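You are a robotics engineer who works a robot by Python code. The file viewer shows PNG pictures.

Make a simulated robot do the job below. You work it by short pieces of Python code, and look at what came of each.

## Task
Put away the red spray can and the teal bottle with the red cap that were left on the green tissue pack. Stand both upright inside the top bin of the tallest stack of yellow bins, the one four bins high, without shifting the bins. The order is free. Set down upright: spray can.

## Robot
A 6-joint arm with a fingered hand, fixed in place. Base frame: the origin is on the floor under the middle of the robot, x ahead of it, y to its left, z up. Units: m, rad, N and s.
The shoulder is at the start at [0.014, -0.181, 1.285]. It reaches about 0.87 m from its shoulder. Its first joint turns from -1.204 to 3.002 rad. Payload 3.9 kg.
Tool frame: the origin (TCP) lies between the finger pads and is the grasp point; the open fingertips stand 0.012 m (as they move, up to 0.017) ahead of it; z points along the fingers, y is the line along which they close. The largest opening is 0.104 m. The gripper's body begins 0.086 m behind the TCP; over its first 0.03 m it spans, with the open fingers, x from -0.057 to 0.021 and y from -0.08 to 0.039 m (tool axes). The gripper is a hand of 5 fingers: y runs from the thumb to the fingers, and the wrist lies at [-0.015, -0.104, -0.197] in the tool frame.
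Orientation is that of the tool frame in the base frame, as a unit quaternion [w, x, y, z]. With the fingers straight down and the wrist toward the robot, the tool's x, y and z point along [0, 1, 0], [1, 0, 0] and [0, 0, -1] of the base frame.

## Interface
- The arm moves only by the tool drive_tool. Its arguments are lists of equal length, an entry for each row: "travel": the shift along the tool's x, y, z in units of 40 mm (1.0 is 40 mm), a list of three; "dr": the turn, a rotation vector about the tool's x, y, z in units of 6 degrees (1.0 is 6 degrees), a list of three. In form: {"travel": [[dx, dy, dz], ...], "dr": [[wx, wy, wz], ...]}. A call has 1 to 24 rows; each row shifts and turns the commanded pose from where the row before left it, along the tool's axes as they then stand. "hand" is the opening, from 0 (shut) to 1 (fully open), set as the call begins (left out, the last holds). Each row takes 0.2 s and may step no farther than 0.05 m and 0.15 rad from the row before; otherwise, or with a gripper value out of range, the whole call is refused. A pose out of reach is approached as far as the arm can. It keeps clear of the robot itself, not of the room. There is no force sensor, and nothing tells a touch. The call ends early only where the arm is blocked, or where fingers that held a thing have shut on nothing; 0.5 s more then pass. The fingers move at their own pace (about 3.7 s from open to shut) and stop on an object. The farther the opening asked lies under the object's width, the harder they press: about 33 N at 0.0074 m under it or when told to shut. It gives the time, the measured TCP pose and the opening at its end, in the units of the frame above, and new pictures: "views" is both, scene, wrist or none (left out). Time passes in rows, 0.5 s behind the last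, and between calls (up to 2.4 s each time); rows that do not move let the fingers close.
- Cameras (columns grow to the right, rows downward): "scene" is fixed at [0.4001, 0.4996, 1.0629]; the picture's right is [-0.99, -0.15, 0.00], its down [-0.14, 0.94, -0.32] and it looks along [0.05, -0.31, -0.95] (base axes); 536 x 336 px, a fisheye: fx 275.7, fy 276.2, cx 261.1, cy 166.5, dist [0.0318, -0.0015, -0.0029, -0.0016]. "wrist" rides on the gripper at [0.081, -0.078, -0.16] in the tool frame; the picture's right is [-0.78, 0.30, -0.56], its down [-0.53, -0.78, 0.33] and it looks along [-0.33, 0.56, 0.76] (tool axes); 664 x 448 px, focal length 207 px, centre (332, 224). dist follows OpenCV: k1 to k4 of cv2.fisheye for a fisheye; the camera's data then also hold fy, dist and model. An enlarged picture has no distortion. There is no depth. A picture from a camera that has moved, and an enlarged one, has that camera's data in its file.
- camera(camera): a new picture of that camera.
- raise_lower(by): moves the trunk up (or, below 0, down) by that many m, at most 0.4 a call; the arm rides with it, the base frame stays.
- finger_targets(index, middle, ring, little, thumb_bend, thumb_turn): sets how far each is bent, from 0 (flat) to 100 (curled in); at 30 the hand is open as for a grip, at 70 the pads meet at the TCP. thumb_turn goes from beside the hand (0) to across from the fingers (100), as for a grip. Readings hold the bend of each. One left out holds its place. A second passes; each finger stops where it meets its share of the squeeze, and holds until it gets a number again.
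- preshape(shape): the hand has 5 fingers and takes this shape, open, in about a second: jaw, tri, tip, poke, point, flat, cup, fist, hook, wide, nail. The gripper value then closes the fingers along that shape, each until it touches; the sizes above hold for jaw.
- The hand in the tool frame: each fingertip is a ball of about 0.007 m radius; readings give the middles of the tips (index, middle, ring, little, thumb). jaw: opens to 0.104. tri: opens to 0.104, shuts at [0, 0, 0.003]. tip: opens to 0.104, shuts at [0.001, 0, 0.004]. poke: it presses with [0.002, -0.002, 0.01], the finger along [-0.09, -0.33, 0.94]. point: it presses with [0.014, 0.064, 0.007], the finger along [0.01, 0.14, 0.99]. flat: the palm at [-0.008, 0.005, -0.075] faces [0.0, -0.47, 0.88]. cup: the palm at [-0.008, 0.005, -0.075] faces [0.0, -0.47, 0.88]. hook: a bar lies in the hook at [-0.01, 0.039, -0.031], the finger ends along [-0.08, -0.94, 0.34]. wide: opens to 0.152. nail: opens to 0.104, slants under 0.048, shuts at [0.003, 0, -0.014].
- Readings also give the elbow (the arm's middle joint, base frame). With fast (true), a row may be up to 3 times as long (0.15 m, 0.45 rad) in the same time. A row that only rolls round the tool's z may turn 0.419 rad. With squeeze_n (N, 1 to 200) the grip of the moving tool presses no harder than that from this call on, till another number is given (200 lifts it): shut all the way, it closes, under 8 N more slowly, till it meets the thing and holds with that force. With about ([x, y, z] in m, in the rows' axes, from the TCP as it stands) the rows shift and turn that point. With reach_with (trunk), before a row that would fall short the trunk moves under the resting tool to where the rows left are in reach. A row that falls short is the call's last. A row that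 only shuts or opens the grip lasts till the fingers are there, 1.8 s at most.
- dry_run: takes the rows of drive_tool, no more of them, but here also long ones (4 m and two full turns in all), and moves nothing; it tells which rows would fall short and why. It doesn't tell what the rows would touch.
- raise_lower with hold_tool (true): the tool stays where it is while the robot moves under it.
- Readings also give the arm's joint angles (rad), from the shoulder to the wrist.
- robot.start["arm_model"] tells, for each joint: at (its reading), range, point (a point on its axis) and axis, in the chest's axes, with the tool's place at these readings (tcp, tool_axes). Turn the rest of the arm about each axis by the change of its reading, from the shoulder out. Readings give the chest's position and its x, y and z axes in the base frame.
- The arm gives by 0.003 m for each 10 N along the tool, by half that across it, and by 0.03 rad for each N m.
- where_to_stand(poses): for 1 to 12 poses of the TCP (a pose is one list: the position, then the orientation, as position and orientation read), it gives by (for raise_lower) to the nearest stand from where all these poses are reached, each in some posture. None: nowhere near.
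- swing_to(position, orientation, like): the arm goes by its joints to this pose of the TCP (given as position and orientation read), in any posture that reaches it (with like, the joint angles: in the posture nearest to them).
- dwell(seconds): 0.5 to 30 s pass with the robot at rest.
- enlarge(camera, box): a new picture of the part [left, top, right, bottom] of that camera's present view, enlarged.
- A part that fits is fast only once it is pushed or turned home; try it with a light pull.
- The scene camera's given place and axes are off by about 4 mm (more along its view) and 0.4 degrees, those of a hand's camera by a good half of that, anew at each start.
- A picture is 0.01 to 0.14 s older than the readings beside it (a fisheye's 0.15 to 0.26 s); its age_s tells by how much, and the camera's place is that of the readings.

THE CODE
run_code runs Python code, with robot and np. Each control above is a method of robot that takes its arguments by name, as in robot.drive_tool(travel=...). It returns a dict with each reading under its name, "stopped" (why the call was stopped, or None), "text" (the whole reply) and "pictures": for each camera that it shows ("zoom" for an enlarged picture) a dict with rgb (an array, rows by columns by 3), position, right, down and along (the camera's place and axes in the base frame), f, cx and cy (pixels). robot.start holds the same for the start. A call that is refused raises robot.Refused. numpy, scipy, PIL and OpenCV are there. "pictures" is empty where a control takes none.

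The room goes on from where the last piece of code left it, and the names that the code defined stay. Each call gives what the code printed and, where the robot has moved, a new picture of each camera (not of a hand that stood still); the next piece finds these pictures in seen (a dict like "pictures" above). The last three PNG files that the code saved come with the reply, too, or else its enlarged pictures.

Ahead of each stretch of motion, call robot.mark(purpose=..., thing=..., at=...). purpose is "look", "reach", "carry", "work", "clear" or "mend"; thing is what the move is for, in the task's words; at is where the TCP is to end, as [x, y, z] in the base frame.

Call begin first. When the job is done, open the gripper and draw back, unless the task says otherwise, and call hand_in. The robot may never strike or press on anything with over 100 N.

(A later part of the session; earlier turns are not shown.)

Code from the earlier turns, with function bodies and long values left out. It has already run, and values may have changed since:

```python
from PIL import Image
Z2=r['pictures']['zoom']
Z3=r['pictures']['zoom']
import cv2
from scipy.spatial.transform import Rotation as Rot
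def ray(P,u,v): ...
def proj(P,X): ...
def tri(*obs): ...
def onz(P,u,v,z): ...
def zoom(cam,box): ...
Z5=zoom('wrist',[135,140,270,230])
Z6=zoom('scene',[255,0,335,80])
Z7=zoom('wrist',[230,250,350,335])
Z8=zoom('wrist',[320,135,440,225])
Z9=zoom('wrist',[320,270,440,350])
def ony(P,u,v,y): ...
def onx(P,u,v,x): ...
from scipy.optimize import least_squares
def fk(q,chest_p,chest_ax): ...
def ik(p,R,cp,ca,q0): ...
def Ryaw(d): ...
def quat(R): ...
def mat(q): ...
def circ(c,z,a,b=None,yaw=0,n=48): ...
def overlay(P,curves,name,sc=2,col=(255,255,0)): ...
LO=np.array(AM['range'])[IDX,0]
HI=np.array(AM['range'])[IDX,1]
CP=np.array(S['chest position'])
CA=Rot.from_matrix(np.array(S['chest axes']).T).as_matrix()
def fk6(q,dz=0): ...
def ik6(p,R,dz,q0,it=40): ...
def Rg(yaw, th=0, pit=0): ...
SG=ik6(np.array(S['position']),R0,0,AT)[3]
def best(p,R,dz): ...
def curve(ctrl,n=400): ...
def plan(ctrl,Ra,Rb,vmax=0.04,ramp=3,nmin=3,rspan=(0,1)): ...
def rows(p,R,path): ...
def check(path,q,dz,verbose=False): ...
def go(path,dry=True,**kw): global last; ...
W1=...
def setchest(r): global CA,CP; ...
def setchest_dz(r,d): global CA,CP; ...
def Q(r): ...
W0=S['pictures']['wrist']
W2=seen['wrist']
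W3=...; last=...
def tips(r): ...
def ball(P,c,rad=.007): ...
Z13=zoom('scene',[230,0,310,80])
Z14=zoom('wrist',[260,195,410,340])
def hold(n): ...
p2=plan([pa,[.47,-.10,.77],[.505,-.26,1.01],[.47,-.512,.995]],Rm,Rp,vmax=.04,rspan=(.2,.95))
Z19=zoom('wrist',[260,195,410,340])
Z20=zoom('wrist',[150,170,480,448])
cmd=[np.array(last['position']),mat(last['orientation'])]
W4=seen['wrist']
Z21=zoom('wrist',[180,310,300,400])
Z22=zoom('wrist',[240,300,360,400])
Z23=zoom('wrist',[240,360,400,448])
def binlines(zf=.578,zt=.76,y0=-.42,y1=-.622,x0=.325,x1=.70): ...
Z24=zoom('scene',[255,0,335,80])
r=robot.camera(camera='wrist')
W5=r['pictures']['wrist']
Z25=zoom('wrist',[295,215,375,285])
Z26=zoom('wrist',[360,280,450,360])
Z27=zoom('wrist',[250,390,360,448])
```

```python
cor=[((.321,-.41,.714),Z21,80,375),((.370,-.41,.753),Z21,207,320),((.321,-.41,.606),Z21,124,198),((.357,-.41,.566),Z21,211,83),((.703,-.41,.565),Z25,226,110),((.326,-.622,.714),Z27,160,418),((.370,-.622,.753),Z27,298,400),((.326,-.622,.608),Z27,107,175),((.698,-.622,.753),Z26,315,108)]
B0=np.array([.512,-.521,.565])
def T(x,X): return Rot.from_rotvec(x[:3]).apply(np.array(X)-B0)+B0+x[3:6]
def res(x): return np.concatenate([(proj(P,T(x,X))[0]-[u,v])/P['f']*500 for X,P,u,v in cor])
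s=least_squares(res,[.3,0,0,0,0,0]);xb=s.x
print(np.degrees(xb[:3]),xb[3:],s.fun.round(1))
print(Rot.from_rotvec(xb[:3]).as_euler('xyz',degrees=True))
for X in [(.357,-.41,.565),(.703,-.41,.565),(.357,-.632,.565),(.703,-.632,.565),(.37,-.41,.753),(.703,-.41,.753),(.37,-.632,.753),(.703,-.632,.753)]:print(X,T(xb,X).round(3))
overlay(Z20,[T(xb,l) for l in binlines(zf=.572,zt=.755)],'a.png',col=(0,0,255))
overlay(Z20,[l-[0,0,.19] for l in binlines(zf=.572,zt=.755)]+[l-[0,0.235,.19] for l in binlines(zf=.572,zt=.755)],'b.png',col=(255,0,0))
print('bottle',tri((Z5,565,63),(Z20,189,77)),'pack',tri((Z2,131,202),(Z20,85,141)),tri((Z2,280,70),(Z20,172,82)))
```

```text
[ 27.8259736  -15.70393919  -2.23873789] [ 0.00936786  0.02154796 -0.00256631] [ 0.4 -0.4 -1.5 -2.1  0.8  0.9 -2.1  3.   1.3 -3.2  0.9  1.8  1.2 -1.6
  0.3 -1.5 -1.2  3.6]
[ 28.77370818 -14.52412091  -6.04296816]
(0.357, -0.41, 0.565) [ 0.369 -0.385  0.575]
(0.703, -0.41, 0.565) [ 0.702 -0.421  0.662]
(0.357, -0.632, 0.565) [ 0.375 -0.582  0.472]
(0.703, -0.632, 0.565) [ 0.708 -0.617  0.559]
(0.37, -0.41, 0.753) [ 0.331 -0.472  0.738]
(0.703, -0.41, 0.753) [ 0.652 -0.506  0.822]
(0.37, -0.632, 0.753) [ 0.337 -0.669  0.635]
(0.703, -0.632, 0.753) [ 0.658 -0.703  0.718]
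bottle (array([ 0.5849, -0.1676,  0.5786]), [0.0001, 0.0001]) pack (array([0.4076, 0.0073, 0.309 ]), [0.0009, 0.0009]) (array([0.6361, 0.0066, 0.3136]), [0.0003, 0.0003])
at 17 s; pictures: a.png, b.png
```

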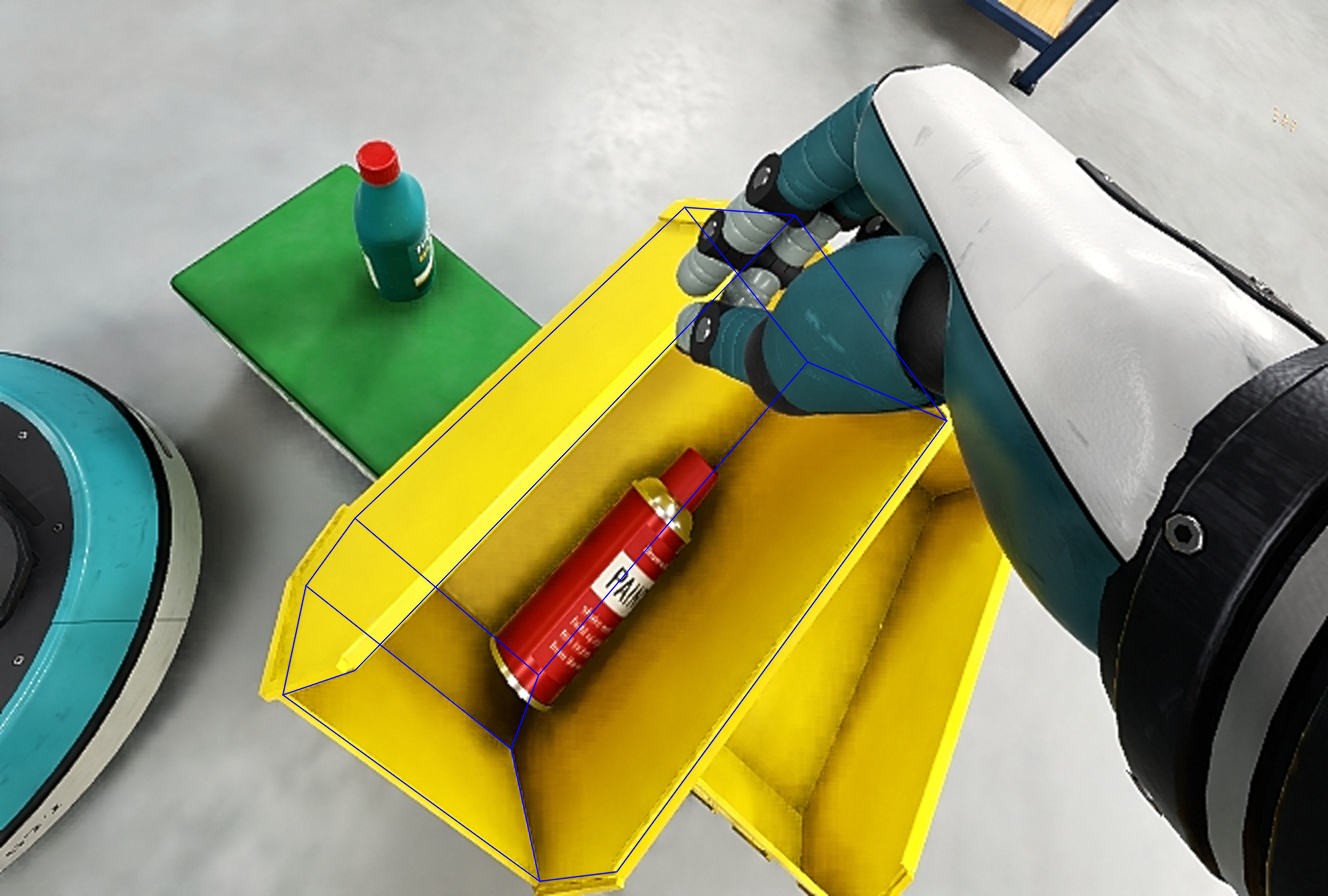

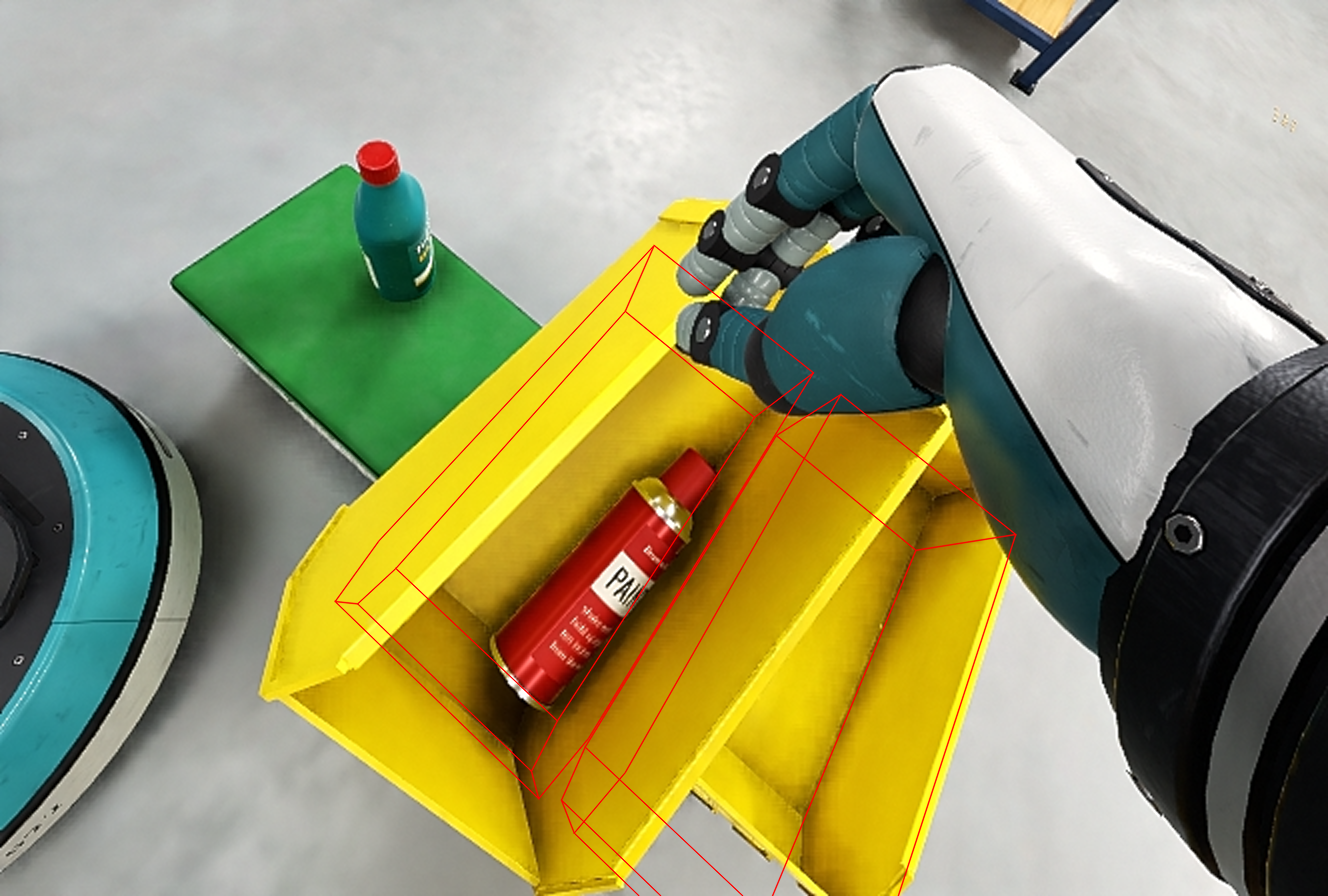

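```python
def camR(P): return Rot.from_matrix(np.stack([P['right'],P['down'],P['along']],1)).as_matrix()
sift=cv2.SIFT_create(4000,contrastThreshold=0.02)
mask=np.full((448,664),255,np.uint8);cv2.fillPoly(mask,[np.array([[290,350],[290,300],[315,250],[330,200],[400,180],[530,265],[664,280],[664,448],[440,448],[420,345]])],0)
def feats(P):
    g=cv2.resize(cv2.cvtColor(P['rgb'].astype(np.uint8),cv2.COLOR_RGB2GRAY),None,fx=2,fy=2,interpolation=cv2.INTER_CUBIC)
    k,d=sift.detectAndCompute(g,cv2.resize(mask,None,fx=2,fy=2));return (np.array([x.pt for x in k])+.25)/2,d
def dirs(P,uv): 
    d=np.c_[(uv[:,0]-P['cx'])/P['f'],(uv[:,1]-P['cy'])/P['f'],np.ones(len(uv))];return d/np.linalg.norm(d,axis=1)[:,None]
def epi(Ra,pa,da,Rb,pb,db):
    a=da@Ra.T;b=db@Rb.T;t=pb-pa;t=t/np.linalg.norm(t)
    na=np.cross(t,a);nb=np.cross(t,b)
    return (na*b).sum(1)/np.sqrt((na**2).sum(1)+(nb**2).sum(1))
def calib(V):
    F=[feats(P) for P in V];M=[];bf=cv2.BFMatcher()
    for i in range(len(V)):
        for j in range(i+1,len(V)):
            if np.linalg.norm(V[i]['position']-V[j]['position'])<.03:continue
            m=[a for a,b in bf.knnMatch(F[i][1],F[j][1],k=2) if a.distance<.75*b.distance]
            if len(m)<5:continue
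            da=dirs(V[i],F[i][0][[a.queryIdx for a in m]]);db=dirs(V[j],F[j][0][[a.trainIdx for a in m]])
            ok=np.abs(epi(camR(V[i]),V[i]['position'],da,camR(V[j]),V[j]['position'],db))<.012
            M.append((i,j,da[ok],db[ok]))
    print([(i,j,len(a)) for i,j,a,b in M])
    def poses(x):
        return [(camR(P)@Rot.from_rotvec(x[:3]+x[6+6*i:9+6*i]).as_matrix(),P['position']+camR(P)@(x[3:6]+x[9+6*i:12+6*i])) for i,P in enumerate(V)]
    sig=np.r_[[.0044]*3,[.0025]*3,np.tile([.0015]*3+[.0007]*3,len(V))]
    def f(x):
        ps=poses(x*sig);e=np.concatenate([epi(*ps[i],da,*ps[j],db) for i,j,da,db in M])/.001
        return np.r_[np.sign(e)*np.sqrt(np.log1p(e*e)),x]
    s=least_squares(f,np.zeros(len(sig)));x=s.x*sig
    sd=np.sqrt(np.diag(np.linalg.inv(s.jac.T@s.jac)))*sig
    print('rot',np.degrees(x[:3]).round(2),np.degrees(sd[:3]).round(2),'t',x[3:6].round(4),sd[3:6].round(4),'cost',(f(0*x)**2).sum(),2*s.cost)
    print(np.c_[np.degrees(x[6:].reshape(-1,6)[:,:3]).round(2),(x[6:].reshape(-1,6)[:,3:]*1000).round(1)])
    return x
VW=[W0,W1,W2,W3,W4];xc=calib(VW)
```

```text
[(0, 1, 7), (0, 2, 5), (0, 3, 9), (0, 4, 31), (1, 2, 401), (1, 3, 340), (1, 4, 42), (2, 3, 381), (2, 4, 45), (3, 4, 25)]
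rot [ 0.14 -0.12  0.05] [0.16 0.15 0.14] t [ 0.0004  0.0024 -0.0028] [0.0022 0.0021 0.002 ] cost 1118.1795807147332 860.1718517684909
[[ 0.02 -0.05 -0.02 -0.2  -0.1  -0.4 ]
 [-0.04  0.07 -0.02  0.2  -0.3  -0.  ]
 [ 0.03 -0.02  0.   -0.4   0.6  -0.2 ]
 [-0.04 -0.02  0.02  0.3   0.1   0.2 ]
 [ 0.04  0.01  0.03  0.   -0.1   0.2 ]]
at 17 s; pictures: none, as the robot has not moved
```

```python
def setchest_h(d):
    global CP,CA
    D=[0,-.059,-.114]
    x=np.polyval(np.polyfit(D,[-.027,-.0173,-.0045],2),d);t=np.polyval(np.polyfit(D,[.014,.045,.090],2),d)
    CP=np.array([x,-.005,1.285+d*1.015]);CA=Rot.from_euler('xy',[.004,t]).as_matrix()
Rb=Rot.from_rotvec(xb[:3]).as_matrix()
gb=np.array([.323,-.53,.693])
g0=T(xb,gb);print(g0)
for d in(0,-.04,-.08,-.114):
    setchest_h(d);print(d)
    for n,p,R in (('now',cmd[0],cmd[1]),('mid',[.36,-.55,.88],Rg(0,20,3)),('pre',g0+[-.02,-.03,.12],Rg(-6,18,8)),('pre2',g0+[-.02,-.01,.12],Rg(-6,8,3)),('g',g0,Rg(-6,18,10)),('g2',g0,Rg(-6,29,14)),('end',gb+[0,0,.01],Rg(0,0,0)),('end2',gb+[0,0,.01],Rg(0,-11,-4))):
        b=best(p,R,0)
        print('  ',n,(round(b[0],3),b[1].round(2),fk6(b[1])[3][2].round(3)) if b else None)
setchest(last)
```

```text
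[ 0.30520733 -0.54645885  0.61945114]
0
   now (np.float64(0.052), array([ 0.47,  1.03,  1.24,  1.56, -1.41, -0.46]), array([ 0.116, -0.465,  1.145]))
   mid (np.float64(0.023), array([-0.49,  1.47,  1.38,  2.43, -0.56, -0.73]), array([ 0.025, -0.511,  1.243]))
   pre (np.float64(0.052), array([-0.31,  1.04,  1.01,  2.34, -0.66, -1.13]), array([-0.011, -0.467,  1.117]))
   pre2 (np.float64(0.025), array([-0.53,  1.07,  1.43,  1.65, -0.3 , -0.43]), array([-0.043, -0.472,  1.135]))
   g None
   g2 None
   end (np.float64(0.048), array([-0.29,  0.81,  1.37,  1.07, -0.5 , -0.31]), array([-0.025, -0.421,  1.058]))
   end2 (np.float64(0.066), array([-0.28,  0.71,  1.42,  0.57, -0.57, -0.06]), array([-0.031, -0.398,  1.037]))
-0.04
   now (np.float64(0.049), array([ 0.49,  1.1 ,  1.31,  1.62, -1.43, -0.39]), array([ 0.112, -0.477,  1.123]))
   mid None
   pre (np.float64(0.04), array([-0.51,  1.23,  1.16,  2.66, -0.56, -1.2 ]), array([-0.012, -0.493,  1.133]))
   pre2 None
   g (np.float64(0.016), array([ 0.1 ,  0.79,  0.52,  2.18, -0.84, -1.42]), array([ 0.066, -0.417,  1.014]))
   g2 None
   end (np.float64(0.045), array([-0.42,  0.95,  1.53,  1.01, -0.45, -0.07]), array([-0.038, -0.45 ,  1.057]))
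   end2 (np.float64(0.067), array([-0.4 ,  0.84,  1.59,  0.55, -0.59,  0.14]), array([-0.044, -0.429,  1.032]))
-0.08
   now (np.float64(0.044), array([ 0.53,  1.18,  1.37,  1.69, -1.45, -0.33]), array([ 0.111, -0.488,  1.104]))
   mid None
   pre None
   pre2 None
   g (np.float64(0.05), array([-0.2 ,  0.92,  0.98,  2.29, -0.64, -1.21]), array([ 0.006, -0.446,  1.002]))
   g2 None
   end (np.float64(0.03), array([-0.63,  1.17,  1.67,  0.86, -0.29,  0.32]), array([-0.032, -0.486,  1.082]))
   end2 (np.float64(0.046), array([-0.56,  1.05,  1.72,  0.48, -0.52,  0.44]), array([-0.043, -0.469,  1.052]))
-0.114
   now (np.float64(0.039), array([ 0.58,  1.25,  1.41,  1.74, -1.47, -0.28]), array([ 0.112, -0.495,  1.087]))
   mid None
   pre None
   pre2 None
   g (np.float64(0.052), array([-0.36,  1.06,  1.16,  2.49, -0.53, -1.2 ]), array([-0.006, -0.471,  1.009]))
   g2 (np.float64(0.039), array([-0.1 ,  0.96,  0.77,  2.51, -0.95, -1.32]), array([ 0.029, -0.453,  0.974]))
   end None
   end2 None
at 17 s; pictures: none, as the robot has not moved
```

```python
out=[]
for yb in(-.53,-.555):
  gb=np.array([.323,yb,.69]);g0=T(xb,gb)
  for d in(0,-.02,-.04,-.06,-.08):
    setchest_h(d)
    for th in(-35,-25,-15):
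      for pit in(-12,-6,0):
        for yaw in(-8,0):
            Re=Rg(yaw,th,pit);Rs=Rb@Re
            L=[best(p,R,0) for p,R in((g0+[0,0,.07],Rs),(g0,Rs),(gb+[0,0,.01],Re),(gb+[0,0,.06],Re))]
            if all(L): out.append((round(min(b[0] for b in L),3),yb,d,th,pit,yaw,[round(b[0],3) for b in L]))
out.sort(reverse=True)
for o in out[:12]:print(*o[:-1],np.array(o[-1]))
print()
for o in [o for o in out if o[3]==-25 and o[5]==0][:12]:print(*o[:-1],np.array(o[-1]))
setchest(last)
```

```text
0.046 -0.53 -0.06 -35 -12 -8 [0.046 0.046 0.108 0.082]
0.043 -0.53 -0.04 -35 -12 -8 [0.049 0.043 0.106 0.095]
0.042 -0.53 -0.06 -15 -12 0 [0.042 0.043 0.08  0.043]
0.04 -0.555 -0.06 -35 -12 -8 [0.043 0.04  0.106 0.078]
0.039 -0.53 -0.02 -35 -12 -8 [0.05  0.039 0.1   0.107]
0.038 -0.53 -0.04 -25 -12 -8 [0.038 0.038 0.107 0.081]
0.038 -0.555 -0.08 -35 -12 -8 [0.038 0.042 0.094 0.061]
0.037 -0.53 -0.04 -15 -12 -8 [0.042 0.037 0.094 0.068]
0.037 -0.53 -0.06 -15 -12 -8 [0.037 0.043 0.084 0.049]
0.037 -0.555 -0.04 -35 -12 -8 [0.045 0.037 0.104 0.092]
0.036 -0.53 -0.08 -35 -12 -8 [0.036 0.047 0.097 0.066]
0.035 -0.53 -0.02 -25 -12 -8 [0.04  0.035 0.105 0.094]

0.033 -0.53 -0.02 -25 -12 0 [0.034 0.033 0.097 0.09 ]
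0.032 -0.555 -0.04 -25 -12 0 [0.034 0.032 0.092 0.072]
0.03 -0.53 -0.04 -25 -12 0 [0.03  0.035 0.099 0.075]
0.029 -0.555 -0.06 -25 -12 0 [0.029 0.036 0.087 0.053]
0.025 -0.53 -0.06 -25 -12 0 [0.025 0.034 0.092 0.057]
0.024 -0.53 0 -25 -12 0 [0.035 0.024 0.093 0.1  ]
0.023 -0.555 -0.04 -25 -6 0 [0.023 0.031 0.079 0.064]
0.022 -0.555 -0.04 -25 0 0 [0.022 0.032 0.062 0.053]
0.021 -0.53 0 -25 -6 0 [0.025 0.021 0.078 0.088]
0.021 -0.53 -0.02 -25 -6 0 [0.021 0.029 0.083 0.083]
0.021 -0.555 -0.08 -25 -12 0 [0.021 0.035 0.073 0.024]
0.019 -0.555 -0.06 -25 0 0 [0.019 0.036 0.06  0.035]
at 17 s; pictures: none, as the robot has not moved
```

```python
gb=np.array([.323,-.54,.684]);g0=T(xb,gb);print(g0)
setchest_h(-.055)
for Rs,Re in((Rg(-10,-5,0),Rg(-4,-30,-8)),(Rg(-8,10,0),Rg(-2,-17,-10))):
    q=best(cmd[0],cmd[1],0)[1]
    pre=g0+[-.018,0,.075]
    pA=plan([cmd[0],[.43,-.53,.90],[.29,-.55,.84],pre],cmd[1],Rs,rspan=(0,.7))
    pB=plan([pre,g0],Rs,Rs);pC=plan([g0,gb+[0,.02,.01]],Rs,Re)
    print(check(pA+pB+pC,q,0,True)[1])
setchest(last)
```

```text
[ 0.30790851 -0.55120269  0.60715481]
[ 0.468 -0.513  0.99 ] [ 0.45  1.16  1.36  1.66 -1.39 -0.36] 0.0 0.046 -1.0 [ 0.1  -0.48  1.12]
[ 0.46  -0.516  0.974] [ 0.33  1.22  1.42  1.7  -1.27 -0.34] 0.0 0.042 -1.0 [ 0.08 -0.49  1.13]
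[ 0.446 -0.521  0.949] [ 0.1   1.34  1.5   1.78 -1.04 -0.31] 0.0001 0.031 -1.0 [ 0.06 -0.5   1.15]
[ 0.423 -0.528  0.918] [-0.51  1.83  1.55  2.41 -0.44 -0.53] 0.0124 0.003 -1.0 [ 0.09 -0.5   1.29]
[ 0.395 -0.534  0.891] [-0.25  1.37  1.74  1.46 -0.67  0.04] 0.0547 0.011 1.0 [ 0.03 -0.51  1.16]
[ 0.362 -0.54   0.871] [-0.32  1.31  1.81  1.37 -0.67  0.11] 0.1012 0.015 1.0 [ 0.02 -0.5   1.14]
[ 0.33  -0.544  0.848] [-0.39  1.25  1.85  1.27 -0.67  0.15] 0.135 0.012 1.0 [ 0.01 -0.5   1.12]
[ 0.31  -0.547  0.814] [-0.75  1.44  1.37 -1.42  0.18  2.93] 0.0602 0.002 -1.0 [ 0.01 -0.51  1.18]
[ 0.298 -0.549  0.776] [-0.94  1.4   1.56 -0.29 -0.16  1.79] 0.0297 0.001 1.0 [-0.01 -0.51  1.17]
[ 0.292 -0.55   0.737] [-0.85  1.24  1.6  -0.06 -0.21  1.39] 0.0 0.01 -1.0 [-0.04 -0.49  1.14]
[ 0.29  -0.551  0.708] [-0.66  1.04  1.61  0.35 -0.33  0.75] 0.0 0.035 -1.0 [-0.06 -0.47  1.08]
[ 0.29  -0.551  0.69 ] [-0.58  0.95  1.56  0.44 -0.35  0.57] 0.0002 0.042 -1.0 [-0.07 -0.45  1.05]
[ 0.29  -0.551  0.682] [-0.55  0.92  1.54  0.47 -0.36  0.5 ] 0.0 0.044 -1.0 [-0.06 -0.45  1.05]
[ 0.293 -0.551  0.671] [-0.5   0.88  1.51  0.52 -0.38  0.41] 0.0 0.046 -1.0 [-0.06 -0.44  1.03]
[ 0.299 -0.551  0.645] [-0.39  0.78  1.41  0.6  -0.4   0.21] 0.0001 0.048 -1.0 [-0.05 -0.42  1.  ]
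[ 0.305 -0.551  0.618] [-0.28  0.71  1.29  0.67 -0.39  0.04] 0.0 0.046 -1.0 [-0.03 -0.4   0.98]
[ 0.308 -0.551  0.607] [-0.24  0.68  1.24  0.7  -0.39 -0.04] 0.0 0.044 -1.0 [-0.02 -0.39  0.97]
[ 0.309 -0.55   0.611] [-0.25  0.68  1.26  0.64 -0.4   0.01] 0.0 0.047 -1.0 [-0.02 -0.39  0.97]
[ 0.31  -0.547  0.619] [-0.27  0.68  1.3   0.52 -0.43  0.1 ] 0.0 0.052 -1.0 [-0.03 -0.39  0.97]
[ 0.312 -0.542  0.632] [-0.29  0.67  1.37  0.36 -0.49  0.2 ] 0.0001 0.062 -1.0 [-0.03 -0.39  0.97]
[ 0.315 -0.536  0.651] [-0.32  0.67  1.46  0.2  -0.59  0.27] 0.0001 0.074 -1.0 [-0.04 -0.39  0.97]
[ 0.319 -0.529  0.669] [-0.32  0.65  1.54  0.09 -0.69  0.28] 0.0001 0.086 -1.0 [-0.04 -0.38  0.97]
[ 0.321 -0.524  0.682] [-0.32  0.64  1.59  0.01 -0.77  0.26] 0.0 0.094 -1.0 [-0.04 -0.38  0.97]
[ 0.322 -0.521  0.691] [-0.32  0.62  1.62 -0.03 -0.82  0.24] 0.0 0.098 -1.0 [-0.04 -0.38  0.97]
[ 0.323 -0.52   0.694] [-0.32  0.62  1.63 -0.04 -0.84  0.24] 0.0001 0.1 -1.0 [-0.04 -0.37  0.97]
n 25 err 0.1350 sv 0.001 marg 0.07 dq 2.78
[ 0.468 -0.513  0.99 ] [ 0.46  1.15  1.35  1.67 -1.4  -0.36] 0.0 0.046 -1.0 [ 0.1  -0.48  1.12]
[ 0.46  -0.516  0.974] [ 0.35  1.2   1.39  1.71 -1.29 -0.35] 0.0 0.043 -1.0 [ 0.09 -0.49  1.12]
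[ 0.446 -0.521  0.949] [ 0.16  1.3   1.45  1.81 -1.11 -0.35] 0.0 0.036 -1.0 [ 0.06 -0.5   1.14]
[ 0.423 -0.528  0.918] [-0.2   1.52  1.5   2.09 -0.77 -0.43] 0.0 0.016 -1.0 [ 0.05 -0.51  1.21]
[ 0.395 -0.534  0.891] [-0.47  1.7   1.52  2.39 -0.48 -0.57] 0.0267 0.003 1.0 [ 0.07 -0.51  1.25]
[ 0.362 -0.54   0.871] [-0.56  1.68  1.48  2.46 -0.44 -0.64] 0.0388 0.001 1.0 [ 0.07 -0.51  1.24]
[ 0.33  -0.544  0.848] [-0.87  1.85  1.29  2.86 -0.47 -1.3 ] 0.0497 0.002 -1.0 [ 0.11 -0.5   1.26]
[ 0.31  -0.547  0.814] [-0.79  1.69  1.34  2.86 -0.43 -1.1 ] 0.1484 0.001 1.0 [ 0.07 -0.51  1.23]
[ 0.298 -0.549  0.776] [-0.9   1.7   1.36  2.86 -0.28 -1.36] 0.1217 0.006 -1.0 [ 0.08 -0.51  1.23]
[ 0.292 -0.55   0.737] [-0.81  1.5   1.53  2.53 -0.1  -0.81] 0.0 0.007 -1.0 [ 0.03 -0.51  1.19]
[ 0.29  -0.551  0.708] [-0.64  1.21  1.54  1.58 -0.23 -0.15] 0.0001 0.019 -1.0 [-0.03 -0.49  1.12]
[ 0.29  -0.551  0.69 ] [-0.54  1.11  1.47  1.57 -0.31 -0.25] 0.0001 0.027 -1.0 [-0.03 -0.48  1.09]
[ 0.29  -0.551  0.682] [-0.51  1.07  1.45  1.56 -0.34 -0.29] 0.0 0.029 -1.0 [-0.03 -0.47  1.08]
[ 0.293 -0.551  0.671] [-0.45  1.02  1.4   1.55 -0.38 -0.34] 0.0 0.032 -1.0 [-0.03 -0.46  1.06]
[ 0.299 -0.551  0.645] [-0.31  0.91  1.27  1.55 -0.46 -0.47] 0.0001 0.038 -1.0 [-0.02 -0.44  1.03]
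[ 0.305 -0.551  0.618] [-0.18  0.83  1.11  1.56 -0.52 -0.63] 0.0001 0.039 -1.0 [ 0.   -0.43  1.  ]
[ 0.308 -0.551  0.607] [-0.12  0.8   1.04  1.58 -0.55 -0.7 ] 0.0 0.039 -1.0 [ 0.01 -0.42  1.  ]
[ 0.309 -0.55   0.611] [-0.15  0.8   1.09  1.51 -0.53 -0.63] 0.0 0.04 -1.0 [ 0.01 -0.42  1.  ]
[ 0.31  -0.547  0.619] [-0.2   0.8   1.19  1.33 -0.51 -0.46] 0.0 0.042 -1.0 [-0.   -0.42  1.  ]
[ 0.312 -0.542  0.632] [-0.26  0.8   1.31  1.07 -0.51 -0.23] 0.0 0.047 -1.0 [-0.02 -0.42  1.  ]
[ 0.315 -0.536  0.651] [-0.31  0.8   1.43  0.78 -0.56 -0.01] 0.0 0.059 -1.0 [-0.03 -0.42  1.  ]
[ 0.319 -0.529  0.669] [-0.33  0.79  1.53  0.57 -0.65  0.11] 0.0 0.073 -1.0 [-0.03 -0.42  1.  ]
[ 0.321 -0.524  0.682] [-0.34  0.79  1.59  0.45 -0.73  0.16] 0.0 0.082 -1.0 [-0.04 -0.42  1.  ]
[ 0.322 -0.521  0.691] [-0.34  0.78  1.63  0.39 -0.79  0.17] 0.0 0.088 -1.0 [-0.04 -0.41  1.  ]
[ 0.323 -0.52   0.694] [-0.33  0.77  1.65  0.37 -0.81  0.17] 0.0002 0.089 -1.0 [-0.04 -0.41  1.  ]
n 25 err 0.1484 sv 0.001 marg 0.00 dq 0.95
at 17 s; pictures: none, as the robot has not moved
```

```python
pt=np.array([0.4501,-0.0482,0.5447]);Rt=mat([-0.15,0.372,0.911,0.093])
for n,a,b in(('PIP',(410,338),(782,50)),('DIP',(417,460),(698,115)),('thumbIP',(752,238),(537,732))):
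    X,e=tri((Z13,a[0]/2,a[1]/2),(Z14,b[0]/2,b[1]/2));print(n,(Rt.T@(X-pt)).round(4),e)
from scipy.spatial import cKDTree
def seg(a,b,ra,rb,n=4): return [np.r_[np.array(a)*(1-t)+np.array(b)*t,ra*(1-t)+rb*t] for t in np.linspace(0,1,n)]
def handmodel(o):
    F=[];Bd=[]
    for xt,xk,zt in((.006,.012,.004),(-.011,-.008,.004),(-.028,-.028,0),(-.043,-.047,-.015)):
        k=(xk,.018,-.080);p=(xk,.038+.017*o,-.040-.006*o+min(zt,0)*.4);d=((xt+xk)/2,.024+.04*o,zt-.014-.005*o);t=(xt,.007+.052*o,zt)
        F+=seg(k,p,.012,.011)+seg(p,d,.011,.009,3)+seg(d,t,.009,.007,3)
        Bd+=seg(k,(-.017+(xk+.017)*.6,-.055,-.135),.014,.026,5)
    F+=seg((0,-.035-.01*o,-.09),(0,-.025-.033*o,-.025),.02,.011)+seg((0,-.025-.033*o,-.025),(0,-.008-.052*o,.003),.011,.007,3)
    Bd+=seg((-.015,-.06,-.14),(-.015,-.104,-.197),.034,.042,3)+[np.array([.081,-.078,-.16,.03])]
    return np.array(F),np.array(Bd)
def binpts(st=.006):
    P=[]
    for x in np.arange(.321,.706,st):
        for z in np.arange(.565,.757,st):
            if z-.565>=.357-x-.003 and .755-z>=.364-x-.003: P+=[(x,y,z) for y in(-.411,-.421,-.621,-.631)]
    for y in np.arange(-.63,-.41,st):
        P+=[(.70,y,z) for z in np.arange(.565,.757,st)]+[(.324,y,z) for z in np.arange(.606,.716,st)]+[(x,y,.572+max(0,.36-x)) for x in np.arange(.324,.70,st)]
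    return np.array(P)
BP=binpts()
def clear(p,R,o,tree):
    return [round(float((tree.query(p+H[:,:3]@R.T)[0]-H[:,3]).min()),3) for H in handmodel(o)]
def planR(ctrl,keys,vmax=.04,ramp=3,nmin=3,wmax=.11):
    C=curve(ctrl);s=np.r_[0,np.cumsum(np.linalg.norm(np.diff(C,axis=0),axis=1))];L=s[-1]
    Ra=keys[0];V=curve([Rot.from_matrix(k@Ra.T).as_rotvec() for k in keys])
    m=np.r_[0,np.cumsum(np.maximum(np.linalg.norm(np.diff(C,axis=0),axis=1)/vmax,np.linalg.norm(np.diff(V,axis=0),axis=1)/wmax))]
    n=nmin
    while True:
        i=np.arange(n);w=np.minimum(1,np.minimum((i+.7)/(ramp+.7),(n-1-i+.7)/(ramp+.7)));w/=w.sum()
        if w.max()*m[-1]<=1:break
        n+=1
    it=lambda A,x:np.array([np.interp(x,m,A[:,j]) for j in range(3)])
    return [(it(C,x),Rot.from_rotvec(it(V,x)).as_matrix()@Ra) for x in np.cumsum(w)*m[-1]]
tree=cKDTree(T(xb,BP))
setchest_h(-.055);q=best(cmd[0],cmd[1],0)[1]
pre=np.array([.295,-.555,.745]);Rpre=Rg(-14,-16,-4)
pA=planR([cmd[0],[.42,-.52,.93],[.31,-.55,.82],pre],[cmd[1],Rg(-25,-12,-8),Rg(-22,-22,-8),Rpre])
print(check(pA,q,0,True)[1]);print([clear(p,R,.6,tree) for p,R in pA]);print(clear(g0,Rg(-10,-5,0),.5,tree))
setchest(last)
```

```text
PIP [ 0.0126  0.0434 -0.0399] [0.0027, 0.0027]
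DIP [ 0.0102  0.0451 -0.0151] [0.0023, 0.0023]
thumbIP [ 0.0087 -0.0492 -0.0253] [0.0013, 0.0013]
[ 0.47  -0.511  0.996] [ 0.47  1.15  1.36  1.65 -1.41 -0.34] 0.0 0.046 -1.0 [ 0.11 -0.48  1.12]
[ 0.467 -0.512  0.992] [ 0.41  1.18  1.42  1.64 -1.35 -0.29] 0.0 0.044 -1.0 [ 0.1  -0.49  1.12]
[ 0.463 -0.513  0.987] [ 0.31  1.24  1.5   1.63 -1.25 -0.2 ] 0.0 0.039 -1.0 [ 0.08 -0.49  1.13]
[ 0.456 -0.514  0.978] [ 0.17  1.33  1.6   1.59 -1.12 -0.07] 0.0001 0.029 -1.0 [ 0.06 -0.5   1.15]
[ 0.449 -0.515  0.97 ] [-0.03  1.48  1.69  1.58 -0.93  0.09] 0.0 0.011 -1.0 [ 0.05 -0.51  1.2 ]
[ 0.442 -0.517  0.96 ] [-0.16  1.57  1.78  1.47 -0.82  0.3 ] 0.0174 0.02 -1.0 [ 0.05 -0.51  1.22]
[ 0.434 -0.518  0.95 ] [-0.21  1.54  1.84  1.26 -0.85  0.5 ] 0.0411 0.035 1.0 [ 0.05 -0.51  1.21]
[ 0.424 -0.52   0.939] [-0.14  1.44  1.9   1.1  -1.02  0.57] 0.0513 0.037 -1.0 [ 0.04 -0.51  1.18]
[ 0.412 -0.523  0.925] [-0.27  1.47  1.94  0.96 -1.    0.76] 0.0511 0.042 1.0 [ 0.04 -0.51  1.19]
[ 0.397 -0.527  0.909] [-0.35  1.47  1.97  0.82 -1.05  0.9 ] 0.048 0.041 1.0 [ 0.04 -0.51  1.19]
[ 0.374 -0.533  0.884] [-0.44  1.43  1.99  0.67 -1.09  0.99] 0.0477 0.039 1.0 [ 0.03 -0.51  1.17]
[ 0.348 -0.54   0.857] [-0.38  1.22  1.96  0.51 -1.2   0.83] 0.0369 0.001 1.0 [ 0.   -0.49  1.11]
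[ 0.327 -0.546  0.827] [-0.53  1.22  1.97  0.47 -1.06  0.87] 0.054 0.026 1.0 [-0.01 -0.49  1.12]
[ 0.31  -0.55   0.794] [-0.67  1.25  1.91  0.35 -0.86  0.97] 0.0396 0.02 1.0 [-0.02 -0.5   1.13]
[ 0.301 -0.553  0.768] [-0.78  1.29  1.82  0.19 -0.7   1.14] 0.0051 0.003 1.0 [-0.02 -0.5   1.14]
[ 0.296 -0.555  0.752] [-0.74  1.2   1.77  0.16 -0.65  1.05] 0.0 0.024 -1.0 [-0.04 -0.49  1.12]
[ 0.295 -0.555  0.745] [-0.71  1.15  1.75  0.16 -0.63  0.99] 0.0 0.03 -1.0 [-0.05 -0.48  1.11]
n 17 err 0.0540 sv 0.001 marg 0.37 dq 0.21
[[0.187, 0.257], [0.185, 0.256], [0.181, 0.255], [0.175, 0.252], [0.169, 0.247], [0.161, 0.24], [0.153, 0.231], [0.145, 0.22], [0.136, 0.208], [0.127, 0.193], [0.115, 0.173], [0.102, 0.153], [0.088, 0.132], [0.074, 0.108], [0.065, 0.091], [0.059, 0.08], [0.057, 0.076]]
[0.018, 0.029]
at 17 s; pictures: none, as the robot has not moved
```

```python
def score(path,q,tree,o=.6,cl=.05):
    m=1
    for p,R in path:
        q,n,sv,sg=ik6(p,R,0,q,12)
        if n>1e-3 or sg!=SG: return -n
        m=min(m,sv,.2*min((q-LO).min(),(HI-q).min()))
    c=min(min(clear(p,R,o,tree)) for p,R in path[::2])
    return min(m,.04)+min(0,c-cl)-.0004*len(path)
rng=np.random.default_rng(0)
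pre=np.array([.292,-.535,.76]);Rpre=Rg(-14,-18,-6)
RES={}
for d in(-.04,):
    setchest_h(d);q=best(cmd[0],cmd[1],0)[1]
    mk=lambda v:planR([cmd[0],v[:3],v[3:6],pre],[cmd[1],Rg(*v[6:9]*300),Rg(*v[9:12]*300),Rpre])
    v=np.r_[.47,-.46,.93,.33,-.44,.84,np.array([-10,-5,-10,-20,-20,-12])/300];sv=score(mk(v),q,tree)
    for it in range(300):
        v2=v+rng.normal(0,.012,12);s2=score(mk(v2),q,tree)
        if s2>sv:v,sv=v2,s2
    pA=mk(v);RES[d]=pA
    print(d,sv,v[:6].round(3),(v[6:]*300).round());print(check(pA,q,0,True)[1]);print([min(clear(p,R,.6,tree)) for p,R in pA])
setchest(last)
```

```text
-0.04 0.0318 [ 0.492 -0.479  0.965  0.312 -0.587  0.853] [  1.   8. -10. -40. -41.  -6.]
[ 0.472 -0.51   0.996] [ 0.48  1.1   1.33  1.6  -1.42 -0.36] 0.0001 0.049 -1.0 [ 0.11 -0.48  1.12]
[ 0.474 -0.506  0.992] [ 0.46  1.1   1.38  1.55 -1.4  -0.3 ] 0.0 0.05 -1.0 [ 0.11 -0.48  1.12]
[ 0.475 -0.503  0.985] [ 0.43  1.09  1.45  1.46 -1.38 -0.2 ] 0.0 0.051 -1.0 [ 0.11 -0.47  1.11]
[ 0.474 -0.5    0.976] [ 0.38  1.07  1.53  1.33 -1.38 -0.08] 0.0001 0.052 -1.0 [ 0.1  -0.47  1.11]
[ 0.469 -0.499  0.966] [ 0.34  1.06  1.6   1.2  -1.38  0.03] 0.0001 0.052 -1.0 [ 0.1  -0.47  1.1 ]
[ 0.461 -0.502  0.955] [ 0.29  1.04  1.67  1.08 -1.4   0.13] 0.0001 0.052 -1.0 [ 0.09 -0.47  1.09]
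[ 0.451 -0.506  0.944] [ 0.24  1.03  1.72  0.95 -1.42  0.21] 0.0001 0.05 -1.0 [ 0.08 -0.46  1.08]
[ 0.438 -0.513  0.933] [ 0.18  1.02  1.76  0.83 -1.44  0.29] 0.0001 0.049 -1.0 [ 0.08 -0.46  1.08]
[ 0.422 -0.521  0.922] [ 0.12  1.01  1.8   0.71 -1.46  0.35] 0.0001 0.047 -1.0 [ 0.07 -0.46  1.07]
[ 0.405 -0.532  0.911] [ 0.05  1.    1.83  0.59 -1.48  0.42] 0.0001 0.046 -1.0 [ 0.05 -0.46  1.06]
[ 0.385 -0.543  0.897] [-0.02  0.98  1.85  0.47 -1.49  0.48] 0.0001 0.045 -1.0 [ 0.04 -0.46  1.06]
[ 0.359 -0.555  0.877] [-0.12  0.97  1.86  0.34 -1.47  0.55] 0.0001 0.045 -1.0 [ 0.02 -0.45  1.05]
[ 0.333 -0.561  0.848] [-0.25  0.97  1.86  0.25 -1.39  0.64] 0.0002 0.045 -1.0 [-0.   -0.45  1.06]
[ 0.312 -0.558  0.816] [-0.41  1.01  1.87  0.21 -1.22  0.74] 0.0 0.043 -1.0 [-0.03 -0.46  1.07]
[ 0.3   -0.548  0.787] [-0.55  1.04  1.86  0.2  -1.02  0.82] 0.0 0.041 -1.0 [-0.05 -0.47  1.09]
[ 0.295 -0.541  0.772] [-0.61  1.06  1.84  0.19 -0.89  0.84] 0.0 0.041 -1.0 [-0.05 -0.47  1.1 ]
[ 0.293 -0.537  0.763] [-0.63  1.06  1.83  0.19 -0.81  0.84] 0.0 0.042 -1.0 [-0.06 -0.47  1.1 ]
[ 0.292 -0.535  0.76 ] [-0.64  1.06  1.82  0.19 -0.78  0.84] 0.0001 0.042 -1.0 [-0.06 -0.47  1.1 ]
n 18 err 0.0002 sv 0.041 marg 0.51 dq 0.20
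[0.186, 0.181, 0.174, 0.165, 0.156, 0.148, 0.139, 0.132, 0.127, 0.125, 0.126, 0.123, 0.114, 0.094, 0.071, 0.057, 0.049, 0.045]
at 17 s; pictures: none, as the robot has not moved
```

```python
robot.mark(purpose='mend',thing='top yellow bin',at=g0.round(3).tolist())
r=robot.raise_lower(by=0.074,hold_tool=True);last=r;print(r['text'])
cmd=[np.array(last['position']),mat(last['orientation'])];setchest(last)
pA=planR([cmd[0],[.48,-.485,.965],[.312,-.58,.853],pre],[cmd[1],Rg(0,6,-10),Rg(-39,-40,-7),Rpre])
print(check(pA,Q(last),0)[1])
r=go(pA,hand=0.5)
if r:
    W6=robot.camera(camera='wrist')['pictures']['wrist']
    Z28=zoom('wrist',[150,150,480,448])
```

```text
t: 18.9
position: [0.4705, -0.512, 0.9953]
orientation: [-0.126, 0.575, 0.799, 0.12]
finger_gap: 0.0
shape: jaw
bend: [70.0, 71.0, 71.0, 71.0, 70.0, 100.0]
fingertips: [[0.0072, 0.007, 0.0043], [-0.011, 0.0058, 0.004], [-0.0274, 0.0043, 0.0008], [-0.0432, 0.0055, -0.012], [-0.0011, -0.0034, 0.0022]]
joint angles: [0.468, 1.114, 0.0, 1.344, 1.628, -1.41, -0.37]
elbow: [0.1077, -0.4787, 1.1254]
trunk travel left (down, up): [-0.348, 0.109]
chest position: [-0.02, -0.0061, 1.2455]
chest axes: [[0.9994, 0.0002, -0.0332], [0.0, 1.0, 0.0044], [0.0332, -0.0044, 0.9994]]
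n 18 err 0.0002 sv 0.040 marg 0.51 dq 0.20
t: 23.4
position: [0.2914, -0.533, 0.7623]
orientation: [0.057, 0.773, 0.612, -0.154]
finger_gap: 0.0517
shape: jaw
bend: [50.0, 50.0, 50.0, 50.0, 50.0, 100.0]
fingertips: [[0.0065, 0.0333, 0.0035], [-0.0106, 0.033, 0.0048], [-0.0279, 0.0342, 0.0003], [-0.0423, 0.0352, -0.0129], [-0.0001, -0.034, 0.0031]]
joint angles: [-0.642, 1.052, 0.0, 1.84, 0.176, -0.805, 0.848]
elbow: [-0.0598, -0.4708, 1.0989]
joints allow a turn about the tool's z of: [2.269, -0.524]
trunk travel left (down, up): [-0.348, 0.109]
chest position: [-0.0223, -0.0045, 1.2448]
chest axes: [[0.9995, 0.0001, -0.032], [0.0, 1.0, 0.004], [0.032, -0.004, 0.9995]]
stopped None err [-0.0006  0.002   0.0023] [-0.1  -0.22 -0.17]
at 23 s; pictures: scene, wrist, 078_zoom.png
```

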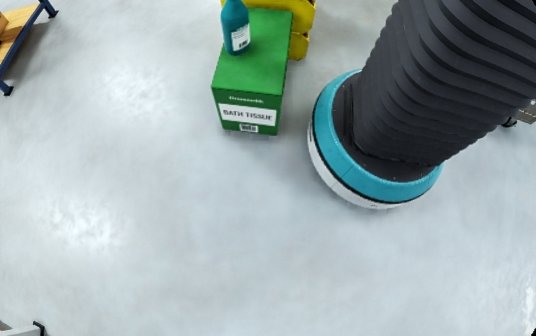

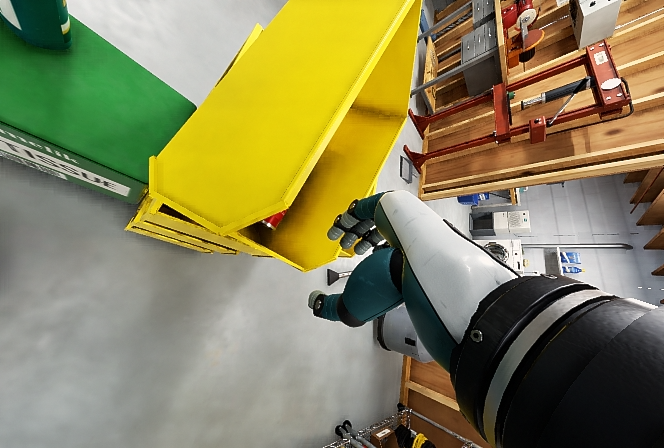

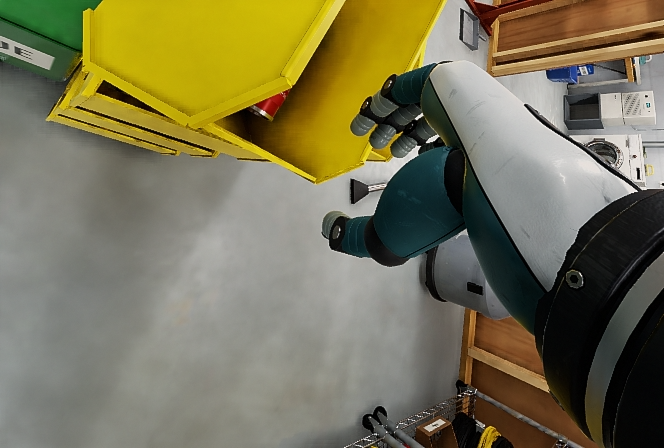

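```python
Z29=zoom('wrist',[115,150,255,250]);Z30=zoom('wrist',[230,190,360,280]);Z31=zoom('wrist',[200,0,430,140])
for P,n in((Z29,'a.png'),(Z30,'b.png'),(Z31,'c.png')):overlay(P,[],n)
print(W6['position'])
```

```text
[ 0.2607 -0.3965  0.8933]
at 23 s; pictures: a.png, b.png, c.png
```

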